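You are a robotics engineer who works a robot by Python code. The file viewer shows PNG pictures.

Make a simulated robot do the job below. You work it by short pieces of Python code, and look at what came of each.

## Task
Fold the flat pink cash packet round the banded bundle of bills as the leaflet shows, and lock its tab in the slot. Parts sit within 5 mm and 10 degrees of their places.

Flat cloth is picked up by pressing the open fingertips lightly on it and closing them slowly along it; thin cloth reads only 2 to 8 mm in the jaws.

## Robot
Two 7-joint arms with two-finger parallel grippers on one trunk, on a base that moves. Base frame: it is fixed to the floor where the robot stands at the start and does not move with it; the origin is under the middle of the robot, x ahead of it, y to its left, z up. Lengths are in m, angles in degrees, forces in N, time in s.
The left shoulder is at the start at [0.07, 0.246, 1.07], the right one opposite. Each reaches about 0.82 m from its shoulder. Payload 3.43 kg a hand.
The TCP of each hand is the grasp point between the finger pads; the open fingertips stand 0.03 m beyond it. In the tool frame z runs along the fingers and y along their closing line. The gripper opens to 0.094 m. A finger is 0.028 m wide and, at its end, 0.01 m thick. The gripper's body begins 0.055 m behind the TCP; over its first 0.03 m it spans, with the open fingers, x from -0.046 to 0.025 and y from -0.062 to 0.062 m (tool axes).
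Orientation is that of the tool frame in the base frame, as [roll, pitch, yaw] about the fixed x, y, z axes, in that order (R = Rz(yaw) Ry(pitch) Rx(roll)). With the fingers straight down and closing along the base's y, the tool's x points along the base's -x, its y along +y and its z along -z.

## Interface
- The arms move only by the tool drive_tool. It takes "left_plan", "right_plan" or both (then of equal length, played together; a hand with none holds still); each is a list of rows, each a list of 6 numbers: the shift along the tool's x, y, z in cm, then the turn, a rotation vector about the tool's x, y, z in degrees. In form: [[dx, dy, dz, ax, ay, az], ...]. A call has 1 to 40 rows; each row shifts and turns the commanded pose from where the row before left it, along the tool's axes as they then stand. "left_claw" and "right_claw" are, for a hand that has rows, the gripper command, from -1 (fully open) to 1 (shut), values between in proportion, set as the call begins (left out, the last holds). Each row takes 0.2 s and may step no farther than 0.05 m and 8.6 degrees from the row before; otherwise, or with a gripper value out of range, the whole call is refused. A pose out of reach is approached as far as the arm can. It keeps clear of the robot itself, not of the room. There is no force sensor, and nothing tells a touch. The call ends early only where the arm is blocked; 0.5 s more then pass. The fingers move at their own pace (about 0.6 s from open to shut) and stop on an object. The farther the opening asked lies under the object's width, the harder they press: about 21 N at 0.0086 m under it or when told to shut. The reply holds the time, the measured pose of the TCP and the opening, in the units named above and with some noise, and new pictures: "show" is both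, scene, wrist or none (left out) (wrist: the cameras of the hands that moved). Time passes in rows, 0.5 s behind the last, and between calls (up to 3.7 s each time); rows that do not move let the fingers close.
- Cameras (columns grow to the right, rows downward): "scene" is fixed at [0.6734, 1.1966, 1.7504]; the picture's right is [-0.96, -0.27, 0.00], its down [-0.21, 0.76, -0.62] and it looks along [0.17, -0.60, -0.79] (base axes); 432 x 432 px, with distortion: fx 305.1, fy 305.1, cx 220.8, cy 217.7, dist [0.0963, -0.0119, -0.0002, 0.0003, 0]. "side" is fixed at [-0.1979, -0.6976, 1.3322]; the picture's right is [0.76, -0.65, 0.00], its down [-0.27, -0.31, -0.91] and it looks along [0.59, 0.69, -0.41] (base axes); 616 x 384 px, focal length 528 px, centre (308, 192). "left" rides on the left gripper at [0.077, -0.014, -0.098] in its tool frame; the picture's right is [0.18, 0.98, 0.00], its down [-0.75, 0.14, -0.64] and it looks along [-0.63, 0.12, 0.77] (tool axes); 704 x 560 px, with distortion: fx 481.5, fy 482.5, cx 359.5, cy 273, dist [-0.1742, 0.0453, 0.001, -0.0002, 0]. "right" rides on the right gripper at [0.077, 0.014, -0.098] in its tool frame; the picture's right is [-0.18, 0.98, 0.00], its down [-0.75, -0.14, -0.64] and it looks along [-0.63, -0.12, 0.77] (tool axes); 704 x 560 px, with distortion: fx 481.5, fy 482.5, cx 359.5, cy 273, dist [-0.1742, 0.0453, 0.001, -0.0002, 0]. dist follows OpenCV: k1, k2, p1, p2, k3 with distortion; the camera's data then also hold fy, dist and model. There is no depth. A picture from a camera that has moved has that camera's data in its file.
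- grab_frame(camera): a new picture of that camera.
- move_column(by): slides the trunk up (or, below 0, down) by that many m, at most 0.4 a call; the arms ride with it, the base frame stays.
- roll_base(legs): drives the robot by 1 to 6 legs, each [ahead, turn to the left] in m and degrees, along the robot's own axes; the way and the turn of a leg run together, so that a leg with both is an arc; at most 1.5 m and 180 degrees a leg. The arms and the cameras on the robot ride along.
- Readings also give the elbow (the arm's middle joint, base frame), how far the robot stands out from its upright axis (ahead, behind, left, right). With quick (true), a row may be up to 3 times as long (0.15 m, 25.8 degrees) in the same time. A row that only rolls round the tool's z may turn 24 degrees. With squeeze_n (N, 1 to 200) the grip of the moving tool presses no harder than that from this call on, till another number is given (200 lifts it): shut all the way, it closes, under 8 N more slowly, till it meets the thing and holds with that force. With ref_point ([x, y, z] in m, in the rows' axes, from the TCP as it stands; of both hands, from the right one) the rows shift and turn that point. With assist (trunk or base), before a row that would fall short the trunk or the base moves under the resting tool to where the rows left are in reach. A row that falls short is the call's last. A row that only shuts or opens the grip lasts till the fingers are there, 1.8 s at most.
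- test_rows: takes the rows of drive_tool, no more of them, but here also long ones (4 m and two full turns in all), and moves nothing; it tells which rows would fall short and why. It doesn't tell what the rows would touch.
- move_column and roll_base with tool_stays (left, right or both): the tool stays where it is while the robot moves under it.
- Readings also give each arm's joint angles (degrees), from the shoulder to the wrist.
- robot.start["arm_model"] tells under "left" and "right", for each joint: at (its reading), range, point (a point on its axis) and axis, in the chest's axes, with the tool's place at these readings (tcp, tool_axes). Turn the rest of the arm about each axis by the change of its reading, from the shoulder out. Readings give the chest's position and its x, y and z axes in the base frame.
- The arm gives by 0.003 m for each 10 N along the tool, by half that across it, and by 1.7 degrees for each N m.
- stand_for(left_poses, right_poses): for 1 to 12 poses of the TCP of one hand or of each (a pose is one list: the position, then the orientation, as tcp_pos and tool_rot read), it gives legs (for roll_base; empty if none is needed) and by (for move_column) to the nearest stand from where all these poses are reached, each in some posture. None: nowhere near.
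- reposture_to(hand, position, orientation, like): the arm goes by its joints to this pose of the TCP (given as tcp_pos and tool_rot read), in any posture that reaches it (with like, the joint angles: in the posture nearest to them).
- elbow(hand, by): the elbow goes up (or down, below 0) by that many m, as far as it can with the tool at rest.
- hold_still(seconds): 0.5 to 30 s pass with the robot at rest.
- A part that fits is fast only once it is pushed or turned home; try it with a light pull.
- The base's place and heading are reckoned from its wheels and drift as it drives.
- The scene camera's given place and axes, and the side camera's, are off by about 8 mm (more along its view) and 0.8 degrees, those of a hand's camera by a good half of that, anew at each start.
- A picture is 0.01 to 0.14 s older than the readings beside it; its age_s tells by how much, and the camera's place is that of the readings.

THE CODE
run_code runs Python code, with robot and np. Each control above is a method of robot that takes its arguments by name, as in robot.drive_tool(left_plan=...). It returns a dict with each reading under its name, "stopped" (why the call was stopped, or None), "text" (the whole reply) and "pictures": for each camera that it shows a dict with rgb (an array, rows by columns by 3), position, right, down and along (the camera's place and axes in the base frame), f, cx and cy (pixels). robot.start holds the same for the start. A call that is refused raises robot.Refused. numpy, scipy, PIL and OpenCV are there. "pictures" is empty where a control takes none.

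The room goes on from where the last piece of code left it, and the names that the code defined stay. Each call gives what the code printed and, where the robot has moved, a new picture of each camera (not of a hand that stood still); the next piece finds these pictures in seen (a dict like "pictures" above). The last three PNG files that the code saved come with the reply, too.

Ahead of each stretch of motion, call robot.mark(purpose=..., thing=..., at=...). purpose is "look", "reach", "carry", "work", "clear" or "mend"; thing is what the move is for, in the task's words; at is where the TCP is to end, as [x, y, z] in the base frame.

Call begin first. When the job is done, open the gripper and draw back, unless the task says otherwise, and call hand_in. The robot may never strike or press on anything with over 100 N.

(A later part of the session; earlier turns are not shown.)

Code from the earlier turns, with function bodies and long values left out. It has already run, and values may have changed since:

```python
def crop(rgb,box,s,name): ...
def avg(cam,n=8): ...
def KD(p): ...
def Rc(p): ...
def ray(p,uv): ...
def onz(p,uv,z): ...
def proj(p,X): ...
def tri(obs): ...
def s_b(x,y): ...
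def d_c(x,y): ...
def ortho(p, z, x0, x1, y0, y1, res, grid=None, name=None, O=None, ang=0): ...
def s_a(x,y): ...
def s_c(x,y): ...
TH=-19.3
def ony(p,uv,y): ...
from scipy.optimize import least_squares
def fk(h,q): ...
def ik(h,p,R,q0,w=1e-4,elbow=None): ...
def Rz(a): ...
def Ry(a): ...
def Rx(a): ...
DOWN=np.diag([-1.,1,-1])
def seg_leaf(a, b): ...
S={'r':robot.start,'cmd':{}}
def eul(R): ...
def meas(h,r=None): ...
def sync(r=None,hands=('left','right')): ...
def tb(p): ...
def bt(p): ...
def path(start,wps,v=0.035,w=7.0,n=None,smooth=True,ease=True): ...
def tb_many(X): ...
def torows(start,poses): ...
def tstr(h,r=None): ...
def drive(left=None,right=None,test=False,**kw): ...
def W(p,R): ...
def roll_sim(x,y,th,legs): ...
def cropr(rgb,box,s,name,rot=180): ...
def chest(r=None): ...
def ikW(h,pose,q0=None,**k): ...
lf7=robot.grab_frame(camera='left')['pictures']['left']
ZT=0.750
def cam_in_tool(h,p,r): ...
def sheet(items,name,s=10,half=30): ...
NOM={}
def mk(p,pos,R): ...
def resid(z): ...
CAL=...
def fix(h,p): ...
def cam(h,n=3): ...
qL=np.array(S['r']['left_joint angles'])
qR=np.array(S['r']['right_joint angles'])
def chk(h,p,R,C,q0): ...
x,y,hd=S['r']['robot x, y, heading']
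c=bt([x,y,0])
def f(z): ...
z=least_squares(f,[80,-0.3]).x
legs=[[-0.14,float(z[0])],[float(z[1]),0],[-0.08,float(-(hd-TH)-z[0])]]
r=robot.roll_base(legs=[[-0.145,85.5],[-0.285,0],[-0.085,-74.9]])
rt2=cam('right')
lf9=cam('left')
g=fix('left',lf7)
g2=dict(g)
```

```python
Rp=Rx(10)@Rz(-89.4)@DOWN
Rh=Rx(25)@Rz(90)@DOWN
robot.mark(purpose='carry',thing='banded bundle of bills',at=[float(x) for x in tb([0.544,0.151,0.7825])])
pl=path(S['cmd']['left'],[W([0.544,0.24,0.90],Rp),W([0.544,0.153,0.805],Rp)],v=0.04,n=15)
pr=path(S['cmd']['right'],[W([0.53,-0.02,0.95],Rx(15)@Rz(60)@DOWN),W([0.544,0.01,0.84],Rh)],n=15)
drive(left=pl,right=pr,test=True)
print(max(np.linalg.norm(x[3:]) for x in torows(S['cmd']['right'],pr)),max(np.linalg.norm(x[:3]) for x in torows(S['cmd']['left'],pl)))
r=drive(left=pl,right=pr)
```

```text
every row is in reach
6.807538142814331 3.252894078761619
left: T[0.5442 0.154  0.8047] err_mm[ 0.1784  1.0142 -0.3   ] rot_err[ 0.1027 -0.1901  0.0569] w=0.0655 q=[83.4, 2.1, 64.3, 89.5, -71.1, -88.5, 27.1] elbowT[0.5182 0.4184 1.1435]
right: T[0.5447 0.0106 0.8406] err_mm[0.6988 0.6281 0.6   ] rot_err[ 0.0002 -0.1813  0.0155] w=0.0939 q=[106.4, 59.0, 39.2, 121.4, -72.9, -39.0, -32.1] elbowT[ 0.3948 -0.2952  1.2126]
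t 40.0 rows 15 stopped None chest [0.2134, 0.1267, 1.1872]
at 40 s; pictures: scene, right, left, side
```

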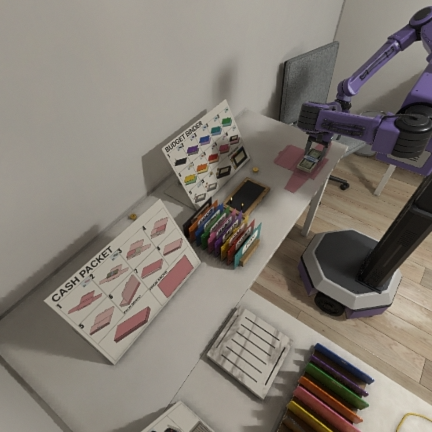

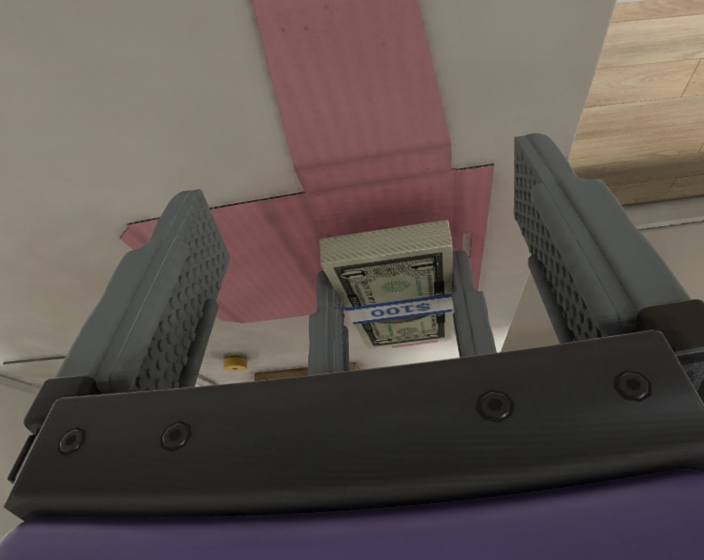

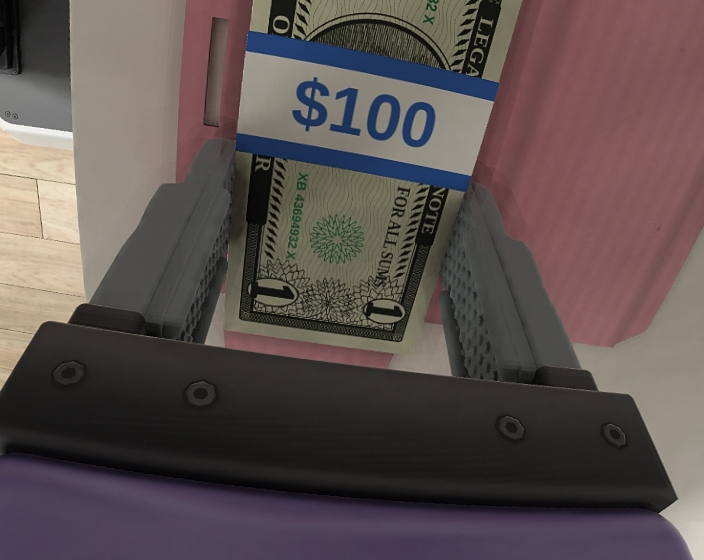

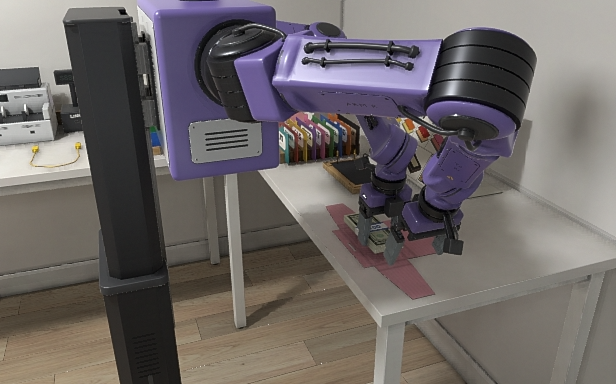

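```python
L=cam('left',5); Rr=cam('right',6)
print(bt(L['tool'][0]),bt(Rr['tool'][0]))
ortho(L,ZT+0.001,0.43,0.73,0.06,0.26,0.00025,0.01,'a.png',ang=TH)
ortho(Rr,ZT+0.001,0.43,0.73,-0.04,0.28,0.00025,0.01,'b.png',ang=TH)
cropr(Rr['rgb'],(280,120,520,290),6,'c.png')
```

```text
[0.543  0.1551 0.8051] [0.5438 0.0118 0.8411]
at 40 s; pictures: a.png, b.png, c.png
```

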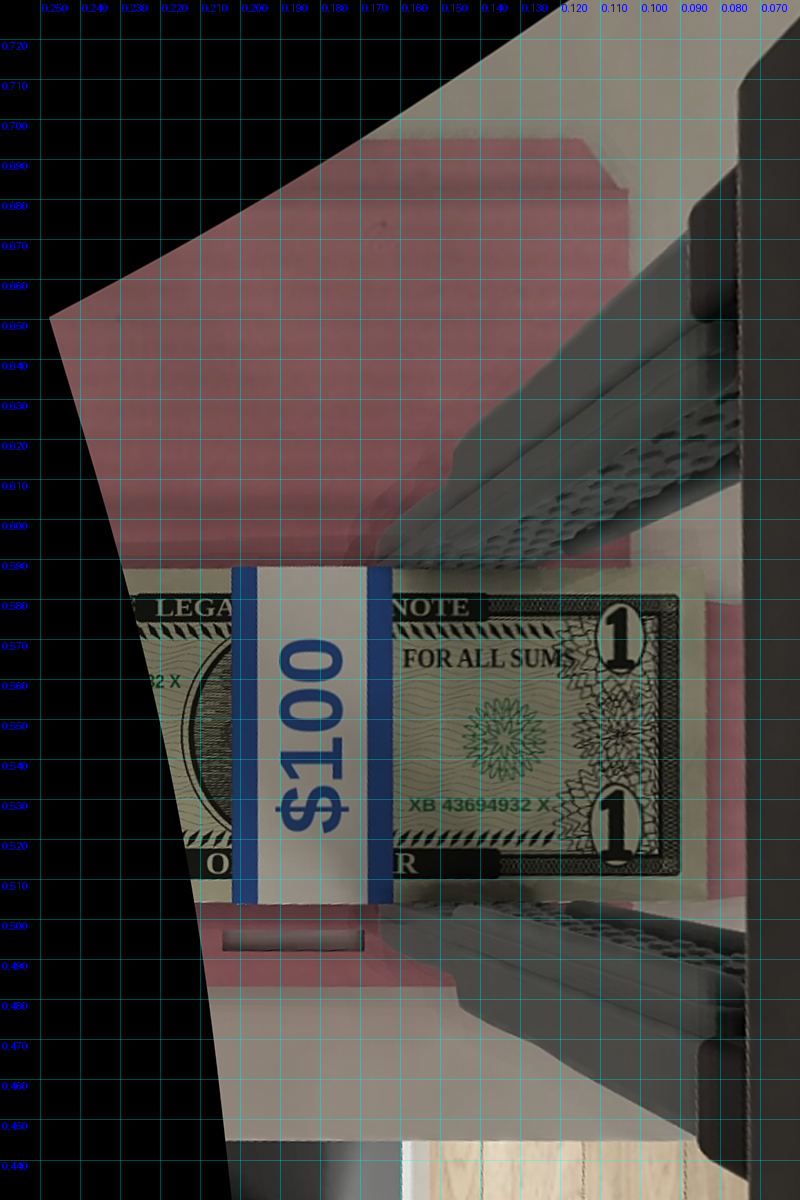

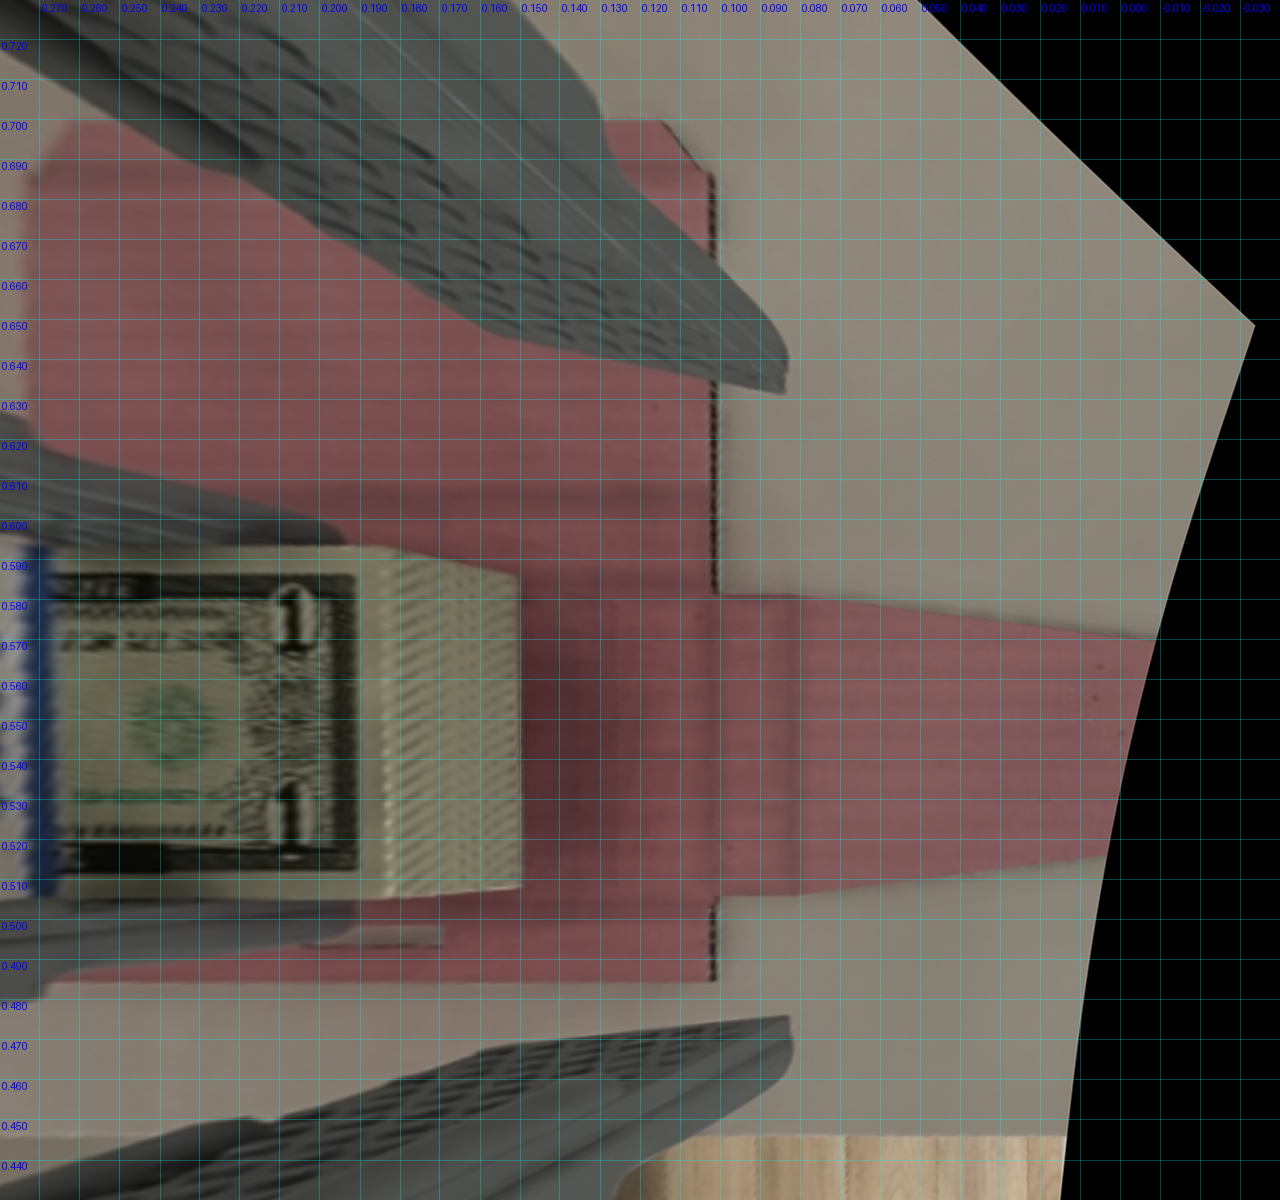

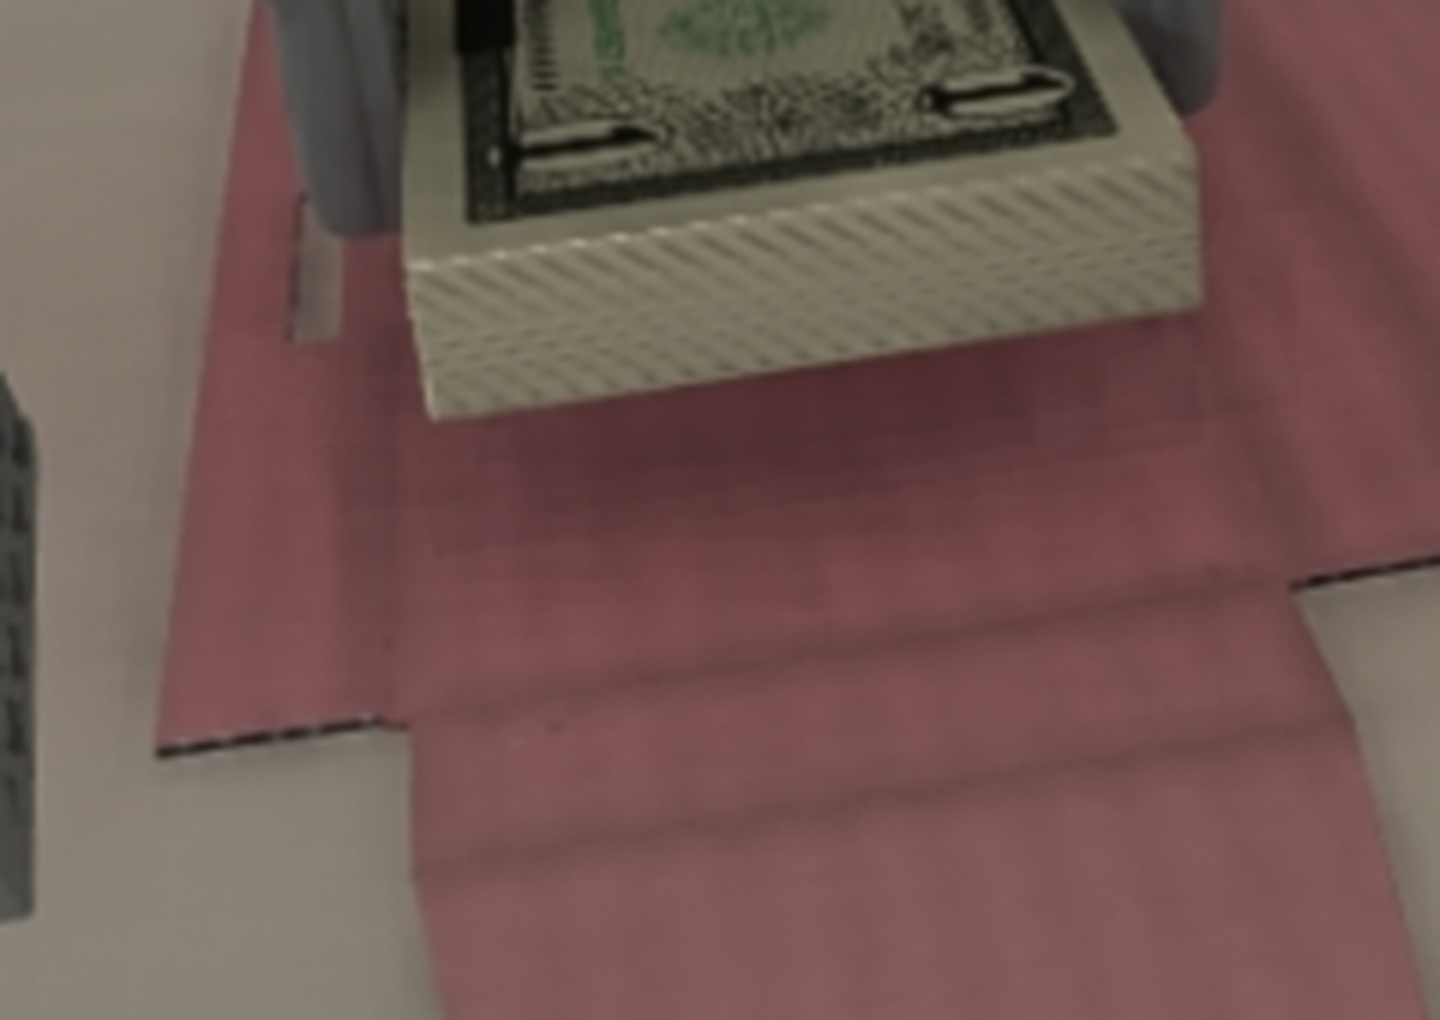

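```python
def claw(w): return float(np.clip(1-2*w/0.094,-1,1))
r=drive(left=path(S['cmd']['left'],[W([0.543,0.151,0.7826],Rp)],v=0.01))
robot.mark(purpose='clear',thing='banded bundle of bills',at=[float(x) for x in tb([0.543,0.16,0.82])])
r=drive(left=[S['cmd']['left']],left_claw=claw(0.078))
L=cam('left',3); Rr=cam('right',3)
print(bt(L['tool'][0]))
ortho(Rr,ZT+0.001,0.46,0.63,0.04,0.28,0.0002,0.01,'b.png',ang=TH)
ortho(L,ZT-0.002,0.46,0.63,0.06,0.24,0.0002,0.01,'a.png',ang=TH)
```

```text
left: T[0.5439 0.1524 0.7839] err_mm[0.8861 1.4285 1.3   ] rot_err[ 0.2016 -0.0904  0.0742] w=0.0655 q=[80.3, 1.1, 63.6, 86.5, -73.7, -87.3, 26.1] elbowT[0.5109 0.4154 1.1265]
t 41.1 rows 4 stopped None chest [0.2133, 0.1265, 1.1868]
left: T[0.5441 0.1523 0.7838] err_mm[1.1409 1.3059 1.2   ] rot_err[ 0.0995  0.1051 -0.0908] w=0.078 q=[80.2, 1.0, 63.7, 86.4, -73.6, -87.2, 25.9] elbowT[0.5109 0.4154 1.1265]
t 41.6 rows 1 stopped None chest [0.2131, 0.1268, 1.1869]
[0.5429 0.1525 0.7814]
at 42 s; pictures: scene, left, side, b.png, a.png
```

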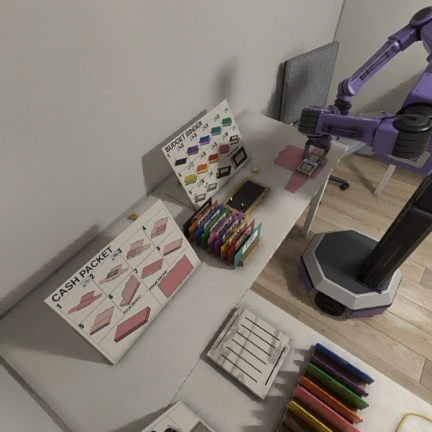

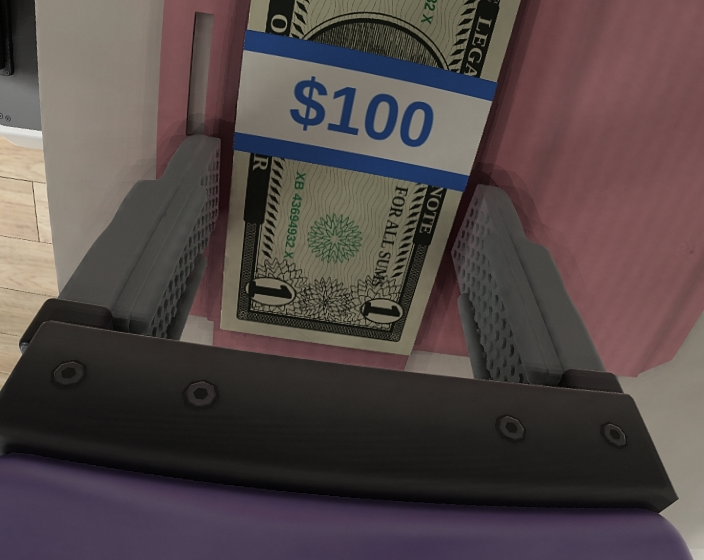

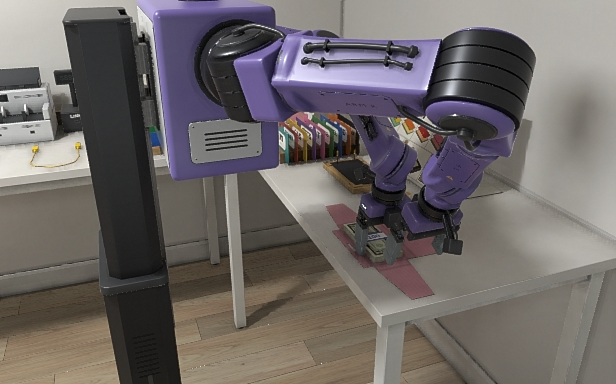

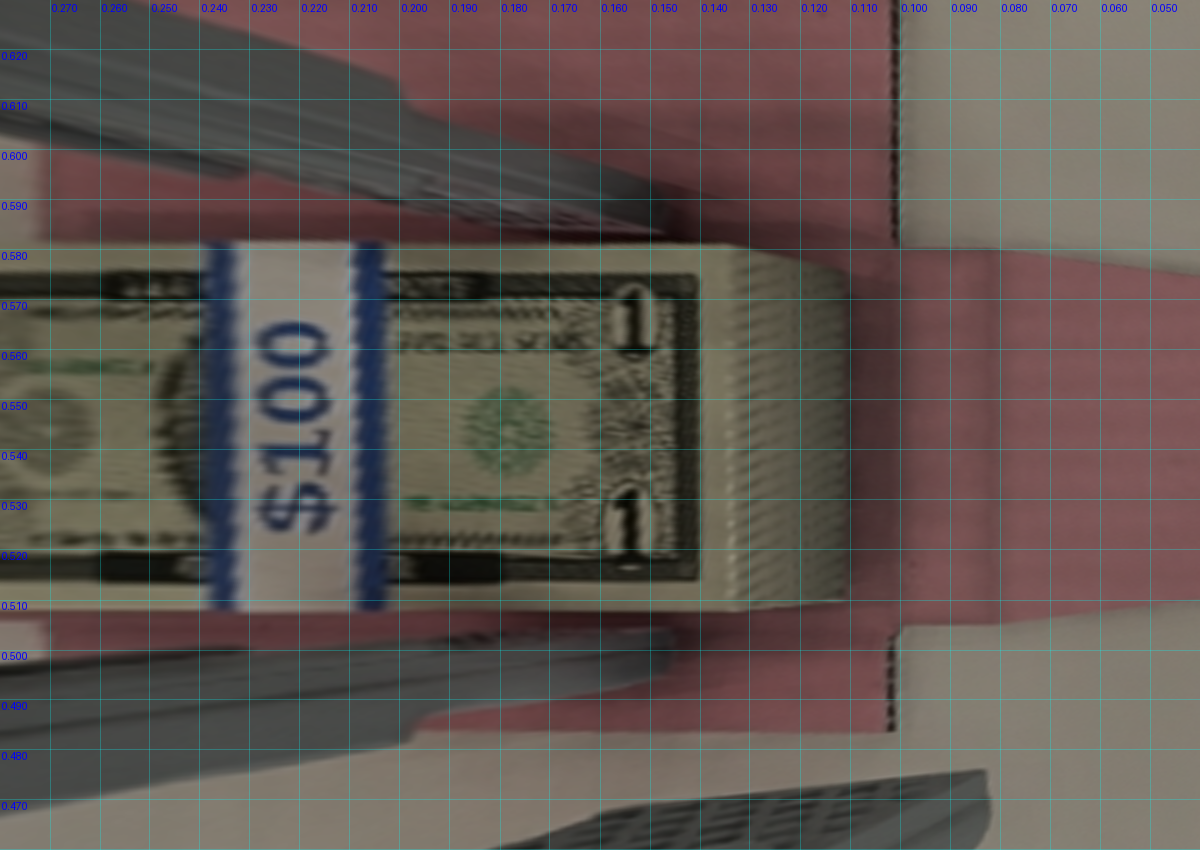

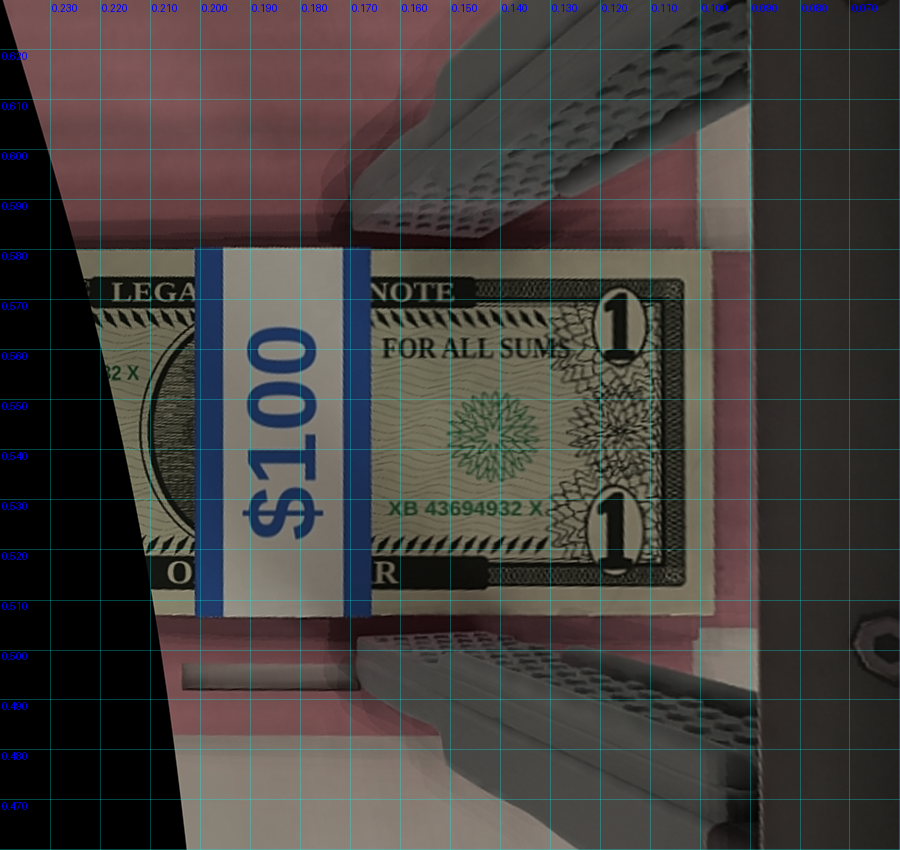

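```python
OFF={'left':np.array([0.0002,0.0015,0.0002]),'right':np.array([0.0002,0.0012,0.0008])}
for h in OFF: S['cmd'][h]=(S['cmd'][h][0]+tb(OFF[h]),S['cmd'][h][1])
def tipW(pt,R,off):
    # TCP pose that puts tool point off at table point pt
    return W(np.array(pt)-R@np.array(off),R)
RL=Rx(2)@Rz(-90)@DOWN
robot.mark(purpose='reach',thing='left flap of the cash packet',at=[float(x) for x in tb([0.5427,0.39,0.779])])
pl=path(S['cmd']['left'],[W([0.543,0.158,0.812],Rp),W([0.543,0.22,0.83],Rx(7)@Rz(-90)@DOWN),W([0.5427,0.385,0.80],RL)],v=0.035,n=12)
c=S['cmd']['right']
pr=[c]*3+path(c,[tipW([0.543,0.112,0.78],Rh,[0.0135,0,0.03]),tipW([0.543,0.122,0.7655-0.0022],Rh,[0.0135,0,0.03])],v=0.03,n=9)
r=drive(left=pl,right=pr,right_claw=claw(0.030))
L=cam('left',4); Rr=cam('right',3)
print(bt(L['tool'][0]),bt(Rr['tool'][0]))
ortho(L,ZT-0.002,0.47,0.62,0.24,0.44,0.0002,0.01,'a.png',ang=TH)
```

```text
left: T[0.5417 0.382  0.8017] err_mm[-1.0153 -2.9972  1.7   ] rot_err[ 0.1998 -0.1003 -0.2037] w=0.078 q=[86.7, 50.6, 58.3, 118.2, -89.7, -74.9, 4.5] elbowT[0.4315 0.6417 1.1621]
right: T[0.5438 0.121  0.7993] err_mm[ 0.7594 -0.535   3.1054] rot_err[-0.1    -0.3627 -0.1687] w=0.03 q=[96.2, 34.7, 44.4, 113.9, -89.8, -29.1, -6.2] elbowT[ 0.4794 -0.2068  1.1931]
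t 44.4 rows 12 stopped None chest [0.2124, 0.1266, 1.1875]
[0.5404 0.384  0.7992] [0.542  0.1218 0.7996]
at 44 s; pictures: scene, right, left, side, a.png
```

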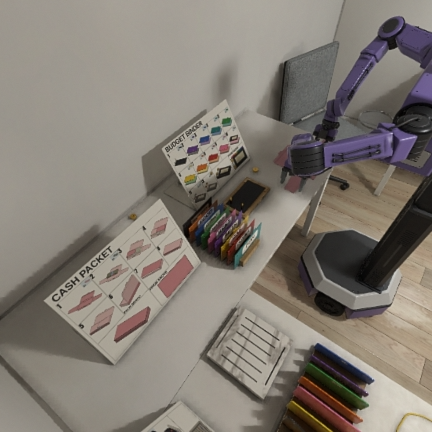

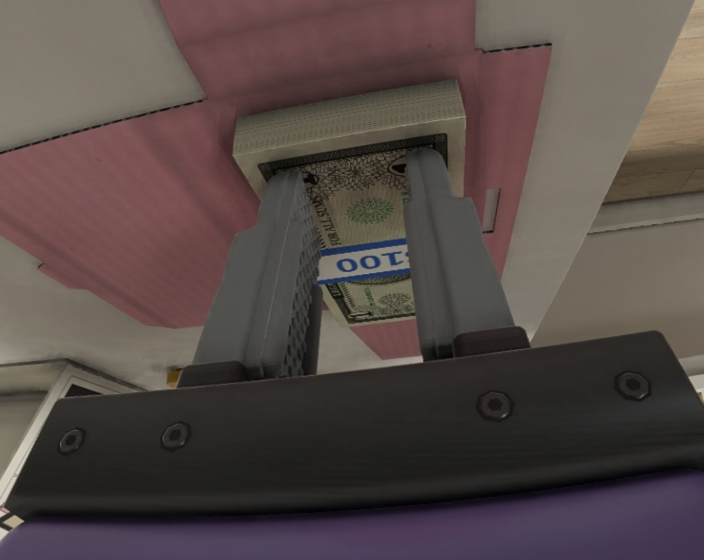

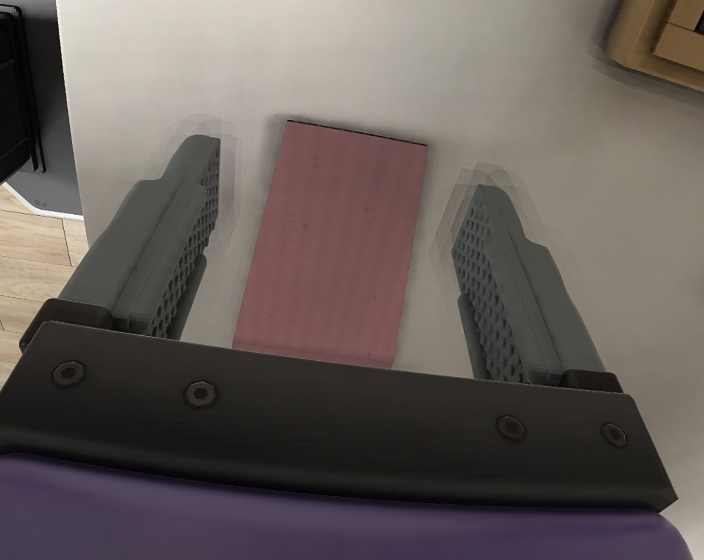

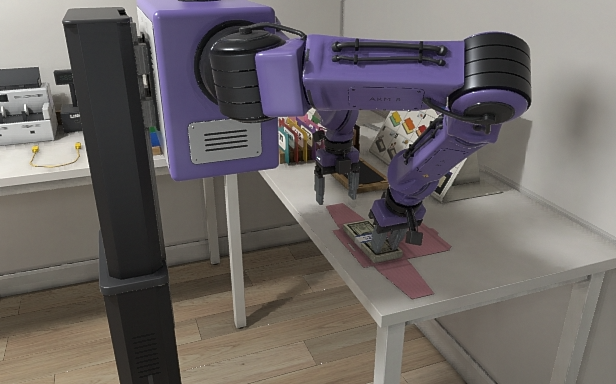

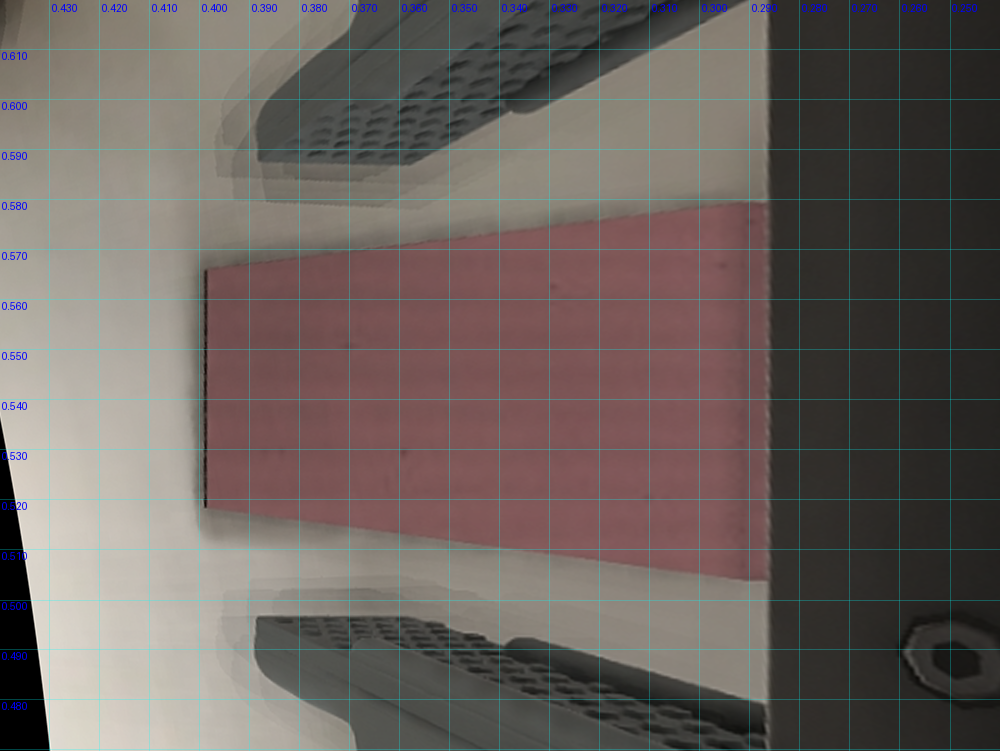

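```python
r=drive(left=path(S['cmd']['left'],[W([0.544,0.3893,0.784],RL),W([0.544,0.3893,0.7786],RL)],v=0.008))
r=drive(left=[S['cmd']['left']],left_claw=1.0,squeeze_n=7)
L=cam('left',3); print(bt(L['tool'][0]))
ortho(L,ZT-0.002,0.49,0.60,0.30,0.43,0.00012,0.01,'a.png',ang=TH)
```

```text
left: T[0.5454 0.388  0.7806] err_mm[ 1.4214 -1.3266  2.    ] rot_err[ 0.2998 -0.1005 -0.2038] w=0.078 q=[84.7, 49.6, 57.3, 115.3, -92.0, -72.1, 2.9] elbowT[0.4346 0.6413 1.1513]
t 45.4 rows 4 stopped None chest [0.2125, 0.1264, 1.1873]
left: T[0.5454 0.3885 0.7804] err_mm[ 1.3505 -0.8217  1.8   ] rot_err[-0.3 -0.  -0. ] w=0.0529 q=[83.1, 50.5, 58.8, 115.1, -92.5, -72.3, 2.2] elbowT[0.4309 0.6417 1.1494]
t 48.0 rows 1 stopped None chest [0.2128, 0.1269, 1.189]
[0.5431 0.3905 0.7791]
at 48 s; pictures: scene, left, side, a.png
```

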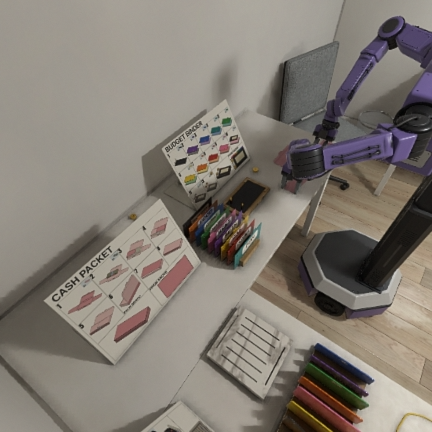

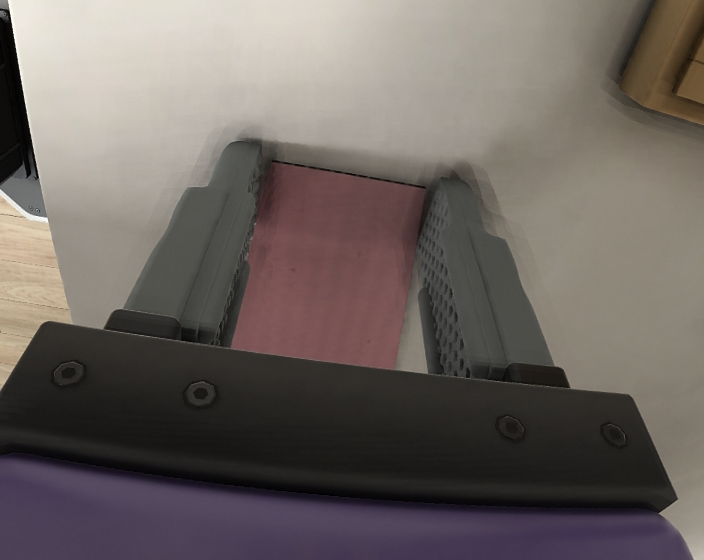

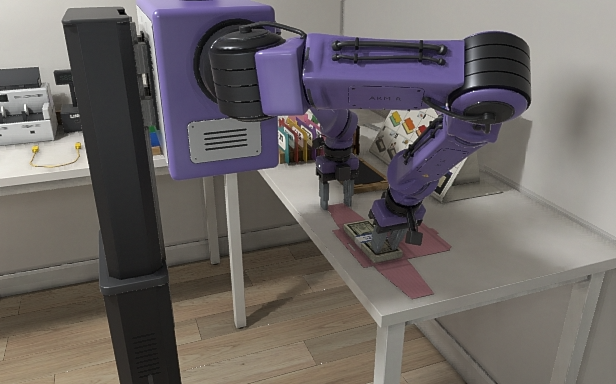

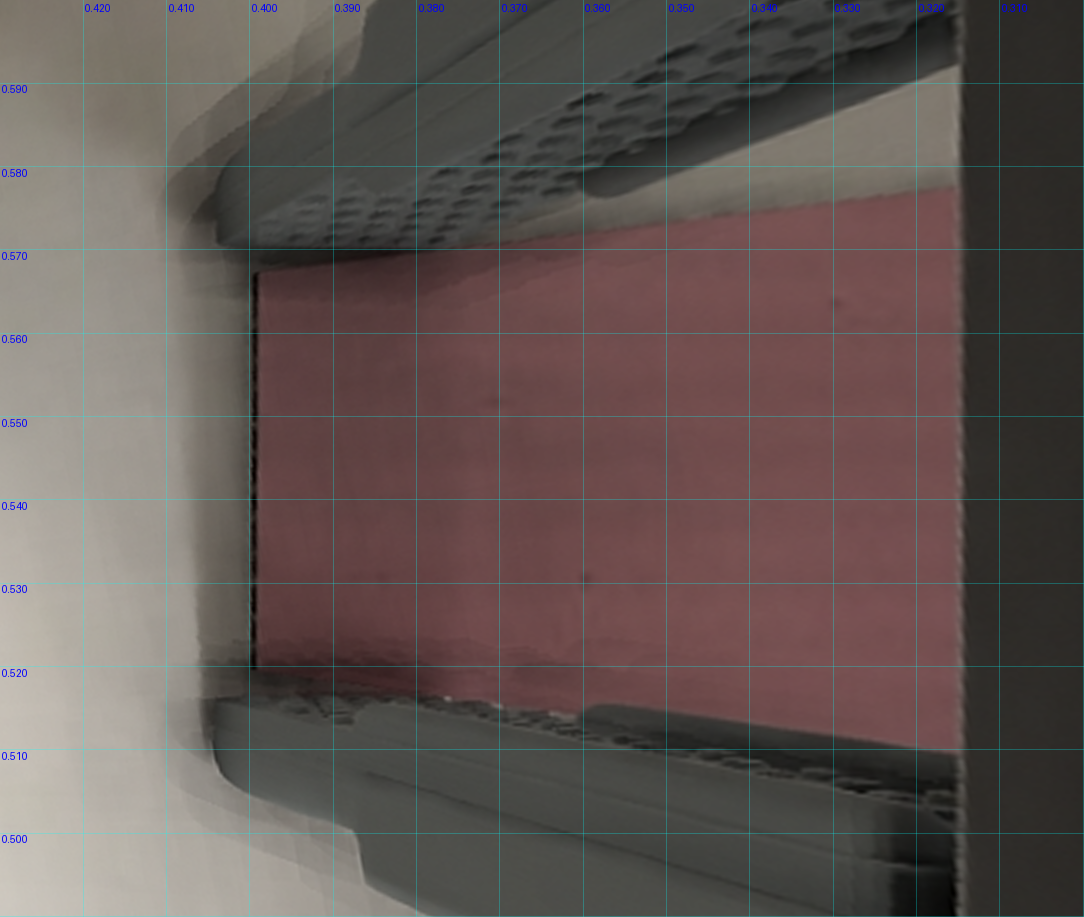

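```python
C1L=0.2713
def flapL(phi,th1,lean,Lf=0.0862):
    R=Rx(lean)@Rz(-90)@DOWN
    v=C1L+0.019*np.cos(np.radians(th1))+Lf*np.cos(np.radians(phi)); z=0.7503+0.019*np.sin(np.radians(th1))+Lf*np.sin(np.radians(phi))
    return tipW([0.5437,v,z],R,[-0.0135,0,0.03])
robot.mark(purpose='work',thing='left flap of the cash packet',at=[float(x) for x in tb([0.5437,0.21,0.80])])
pl=[flapL(ph,min(0.5*ph,4+0.1*ph),2+0.12*max(ph-10,0)) for ph in (1.5,5,10,17,25,33,41,47,50)]
r=drive(left=pl)
L=cam('left',2); Rr=cam('right',2)
```

```text
left: T[0.5438 0.3535 0.85  ] err_mm[ 0.1228 -1.8192 -0.6927] rot_err[ 0.0998 -0.0995 -0.2119] w=0.0317 q=[93.4, 44.0, 59.7, 120.6, -79.7, -85.1, 13.9] elbowT[0.4571 0.6194 1.1854]
t 50.5 rows 9 stopped None chest [0.2129, 0.1269, 1.189]
at 52 s; pictures: scene, left, side
```

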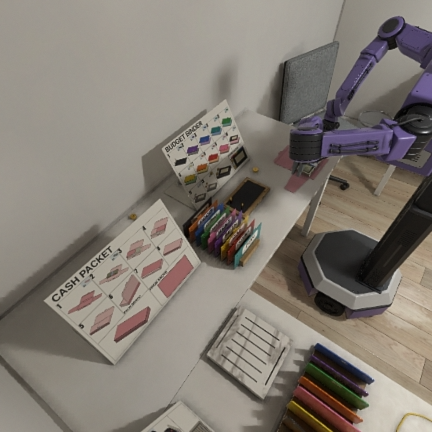

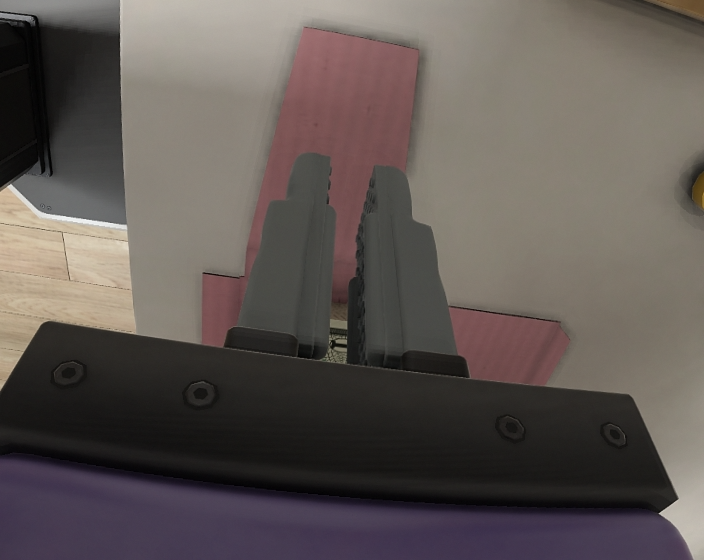

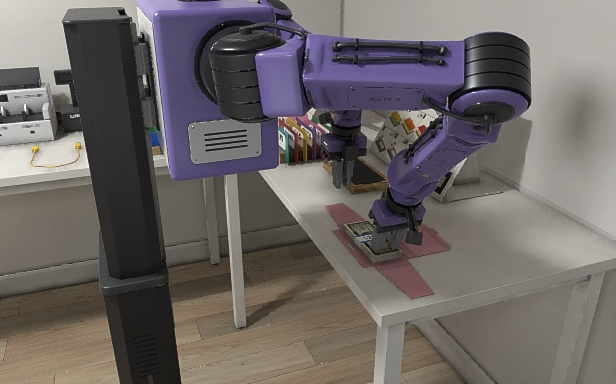

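```python
L=cam('left',5); Rr=cam('right',5)
print(bt(L['tool'][0]))
ortho(L,ZT-0.002,0.47,0.62,0.24,0.44,0.0002,0.01,'a.png',ang=TH)
cropr(Rr['rgb'],(300,280,460,380),8,'b.png')
cropr(L['rgb'],(270,5,450,105),7,'c.png')
```

```text
[0.5439 0.3549 0.8485]
at 52 s; pictures: a.png, b.png, c.png
```

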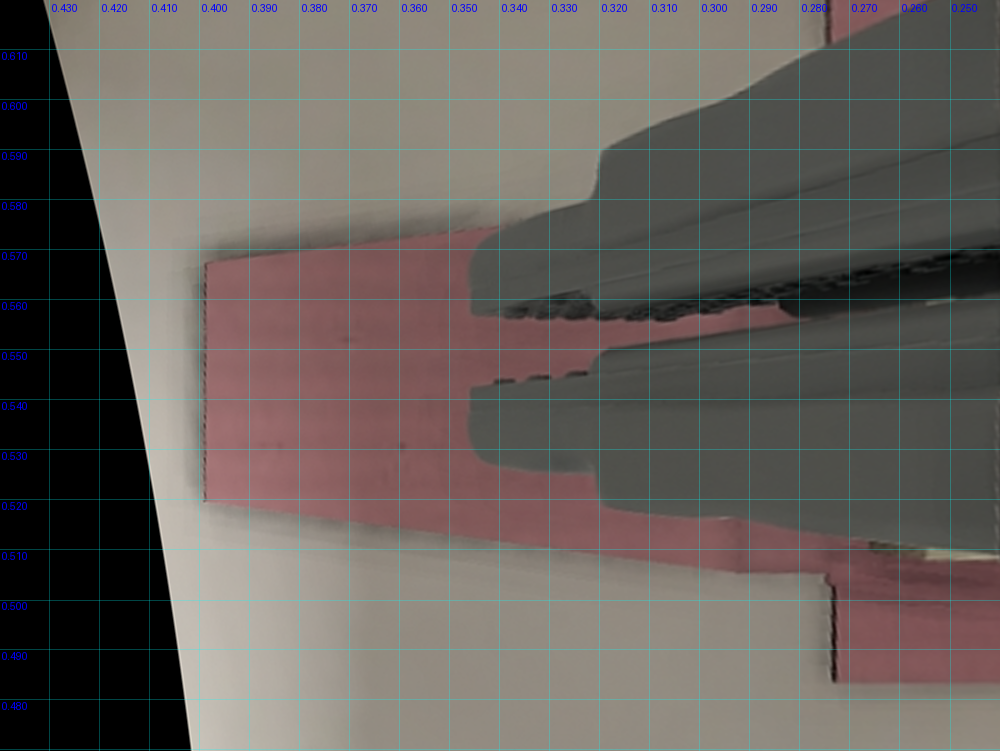

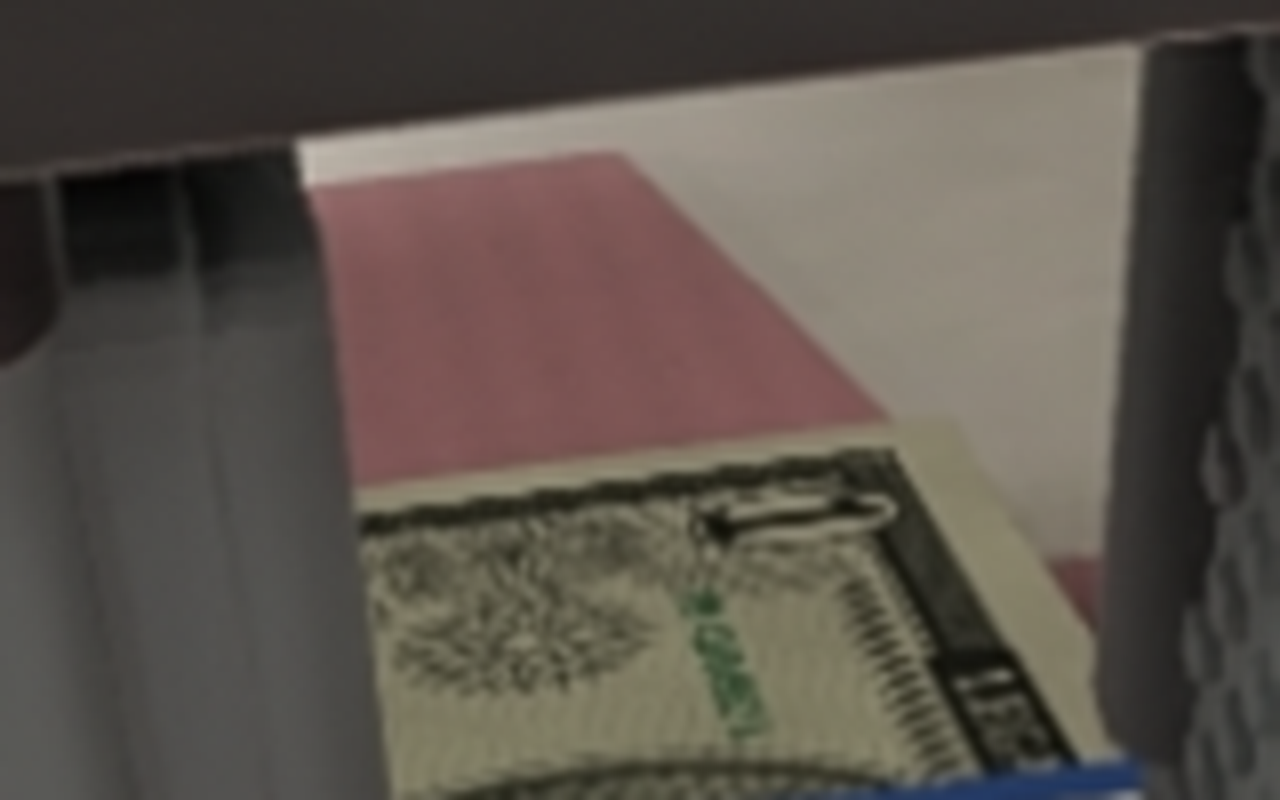

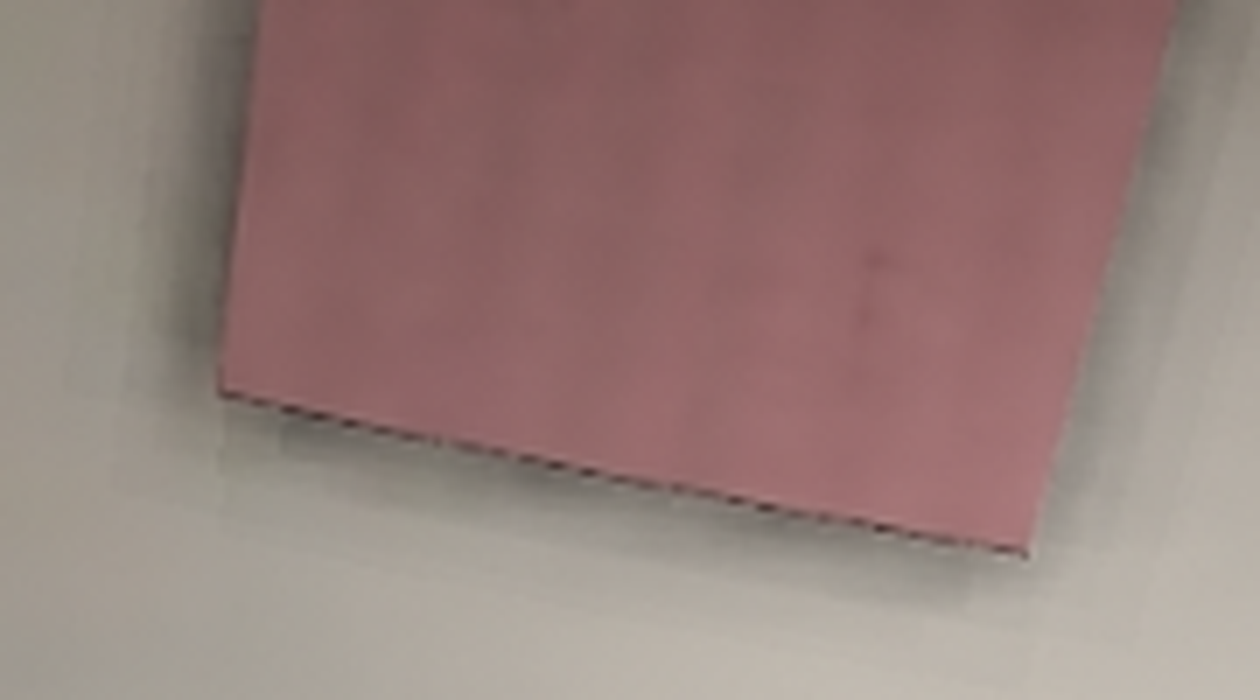

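```python
def nailL(v,z,beta,w,u=0.5437):
    return tipW([u,v,z],Rx(-beta)@DOWN,[0,w/2,0.03])
robot.mark(purpose='mend',thing='left flap of the cash packet',at=[float(x) for x in nailL(0.403,0.749,1.8,0.056)[0]])
for b,ph in((1.8,0),(25,6),(55,35),(0,90)):
    pose=nailL(0.292+0.107*np.cos(np.radians(ph)),0.75+0.107*np.sin(np.radians(ph)),b,0.04)
    q,ep,er,pts=ikW('left',pose); print(b,q.round(0),round(ep,4),pts[3],pts[5])
pl=path(S['cmd']['left'],[nailL(0.404,0.765,1.8,0.056)],w=8.0)
drive(left=pl,test=True)
r=drive(left=pl,left_claw=claw(0.056),squeeze_n=200)
L=cam('left',3); print(bt(L['tool'][0]),bt(S['cmd']['left'][0]))
ortho(L,ZT-0.002,0.47,0.62,0.24,0.44,0.0002,0.01,'a.png',ang=TH)
```

```text
1.8 [ 82.  51.  59. 115. -93. -68.  90.] 0.0 [0.4267 0.6459 1.1478] [0.5436 0.3859 0.9705]
25 [ 83.  66.  59. 115. -78. -45.  53.] 0.0 [0.3684 0.6897 1.1564] [0.5437 0.4732 0.969 ]
55 [ 72.  75.  69. 110. -24. -46.  -1.] 0.0 [0.3223 0.709  1.1486] [0.5437 0.5483 0.954 ]
0 [102.  31.  58. 118. -72. -74. 105.] 0.0 [0.4867 0.5656 1.2296] [0.5436 0.272  1.077 ]
every row is in reach
left: T[0.5443 0.3757 0.7965] err_mm[ 0.6098 -1.239   0.6353] rot_err[ 0.1003 -0.3999  0.1003] w=0.0563 q=[87.8, 50.7, 56.3, 117.5, -90.7, -68.1, 91.3] elbowT[0.4339 0.6439 1.1611]
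t 55.3 rows 13 stopped None chest [0.2137, 0.1264, 1.187]
[0.5453 0.3759 0.795 ] [0.5437 0.377  0.7959]
at 55 s; pictures: scene, left, side, a.png
```

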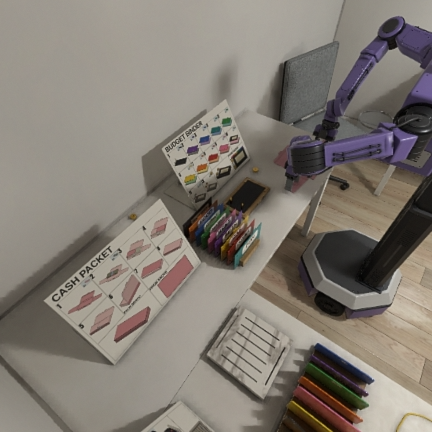

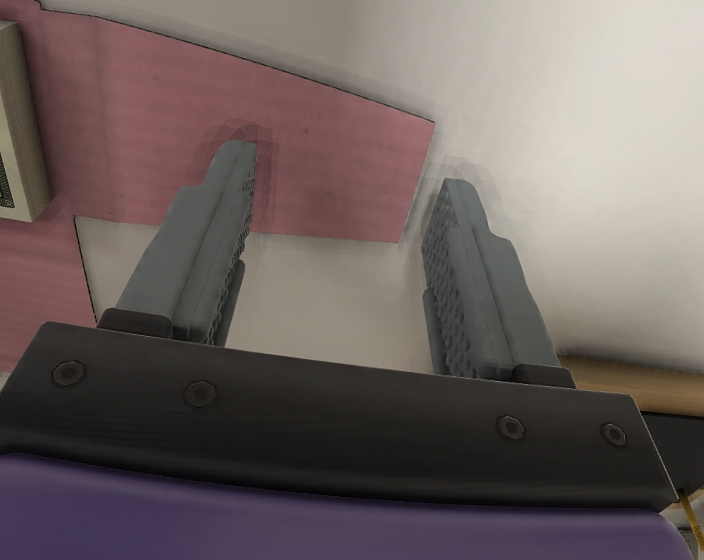

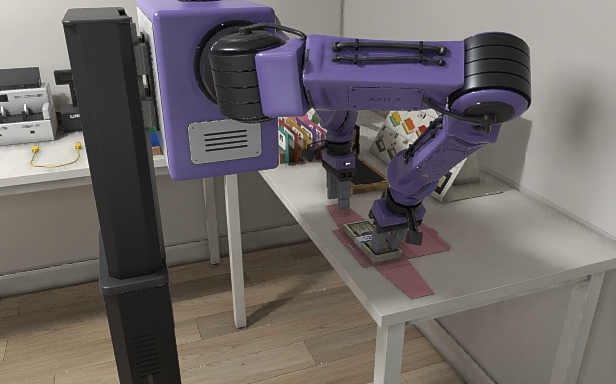

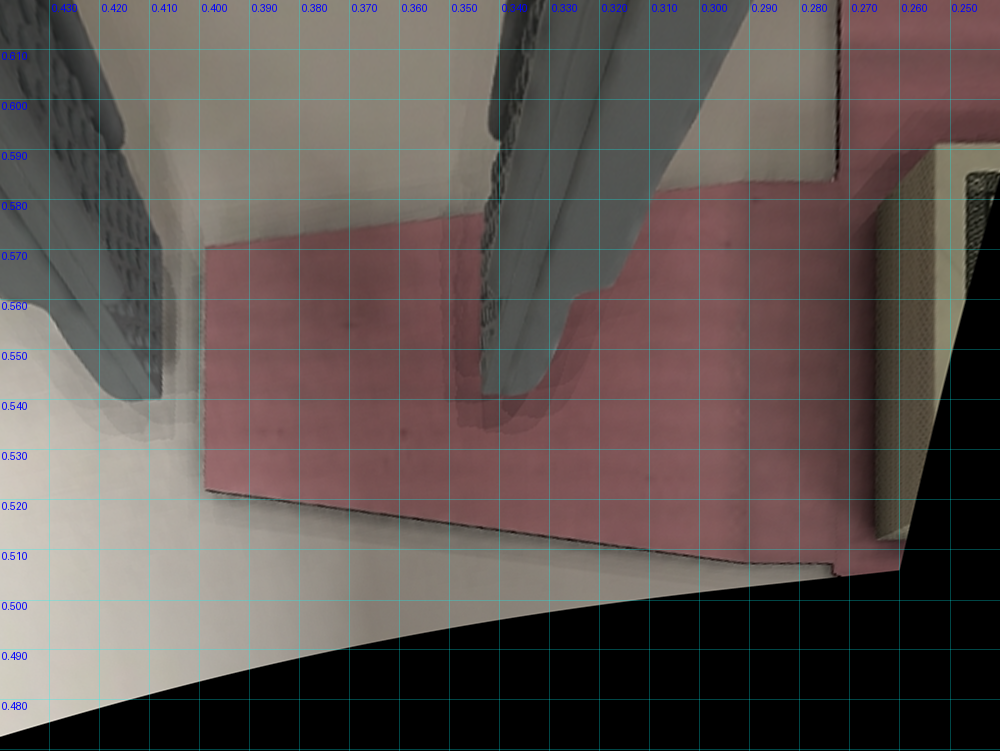

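```python
r=drive(left=path(S['cmd']['left'],[nailL(0.4035,0.753,1.8,0.056),nailL(0.4035,0.7489,1.8,0.056)],v=0.008))
L0=cam('left',2); print(bt(L0['tool'][0]))
r=drive(left=[S['cmd']['left']],left_claw=1.0,squeeze_n=3)
L=cam('left',3); print(bt(L['tool'][0]),bt(S['cmd']['left'][0]))
cropr(L['rgb'],(380,110,500,290),6,'a.png',rot=0)
```

```text
left: T[0.5437 0.3765 0.7817] err_mm[0.0292 0.0113 1.9353] rot_err[ 0.0997 -0.4001 -0.0997] w=0.0563 q=[84.0, 49.8, 57.4, 115.2, -93.3, -67.0, 90.9] elbowT[0.4323 0.6413 1.1514]
t 56.5 rows 4 stopped None chest [0.2147, 0.1261, 1.1908]
[0.5437 0.376  0.7797]
left: T[0.5446 0.3768 0.7805] err_mm[0.8786 0.3087 0.7353] rot_err[ 0.3999 -0.1003 -0.0997] w=0.045 q=[84.2, 49.5, 57.2, 114.9, -92.7, -67.3, 90.9] elbowT[0.4376 0.6403 1.1528]
t 61.7 rows 1 stopped None chest [0.2147, 0.1266, 1.1907]
[0.544  0.3777 0.7791] [0.5437 0.3765 0.7798]
at 63 s; pictures: scene, left, side, a.png
```

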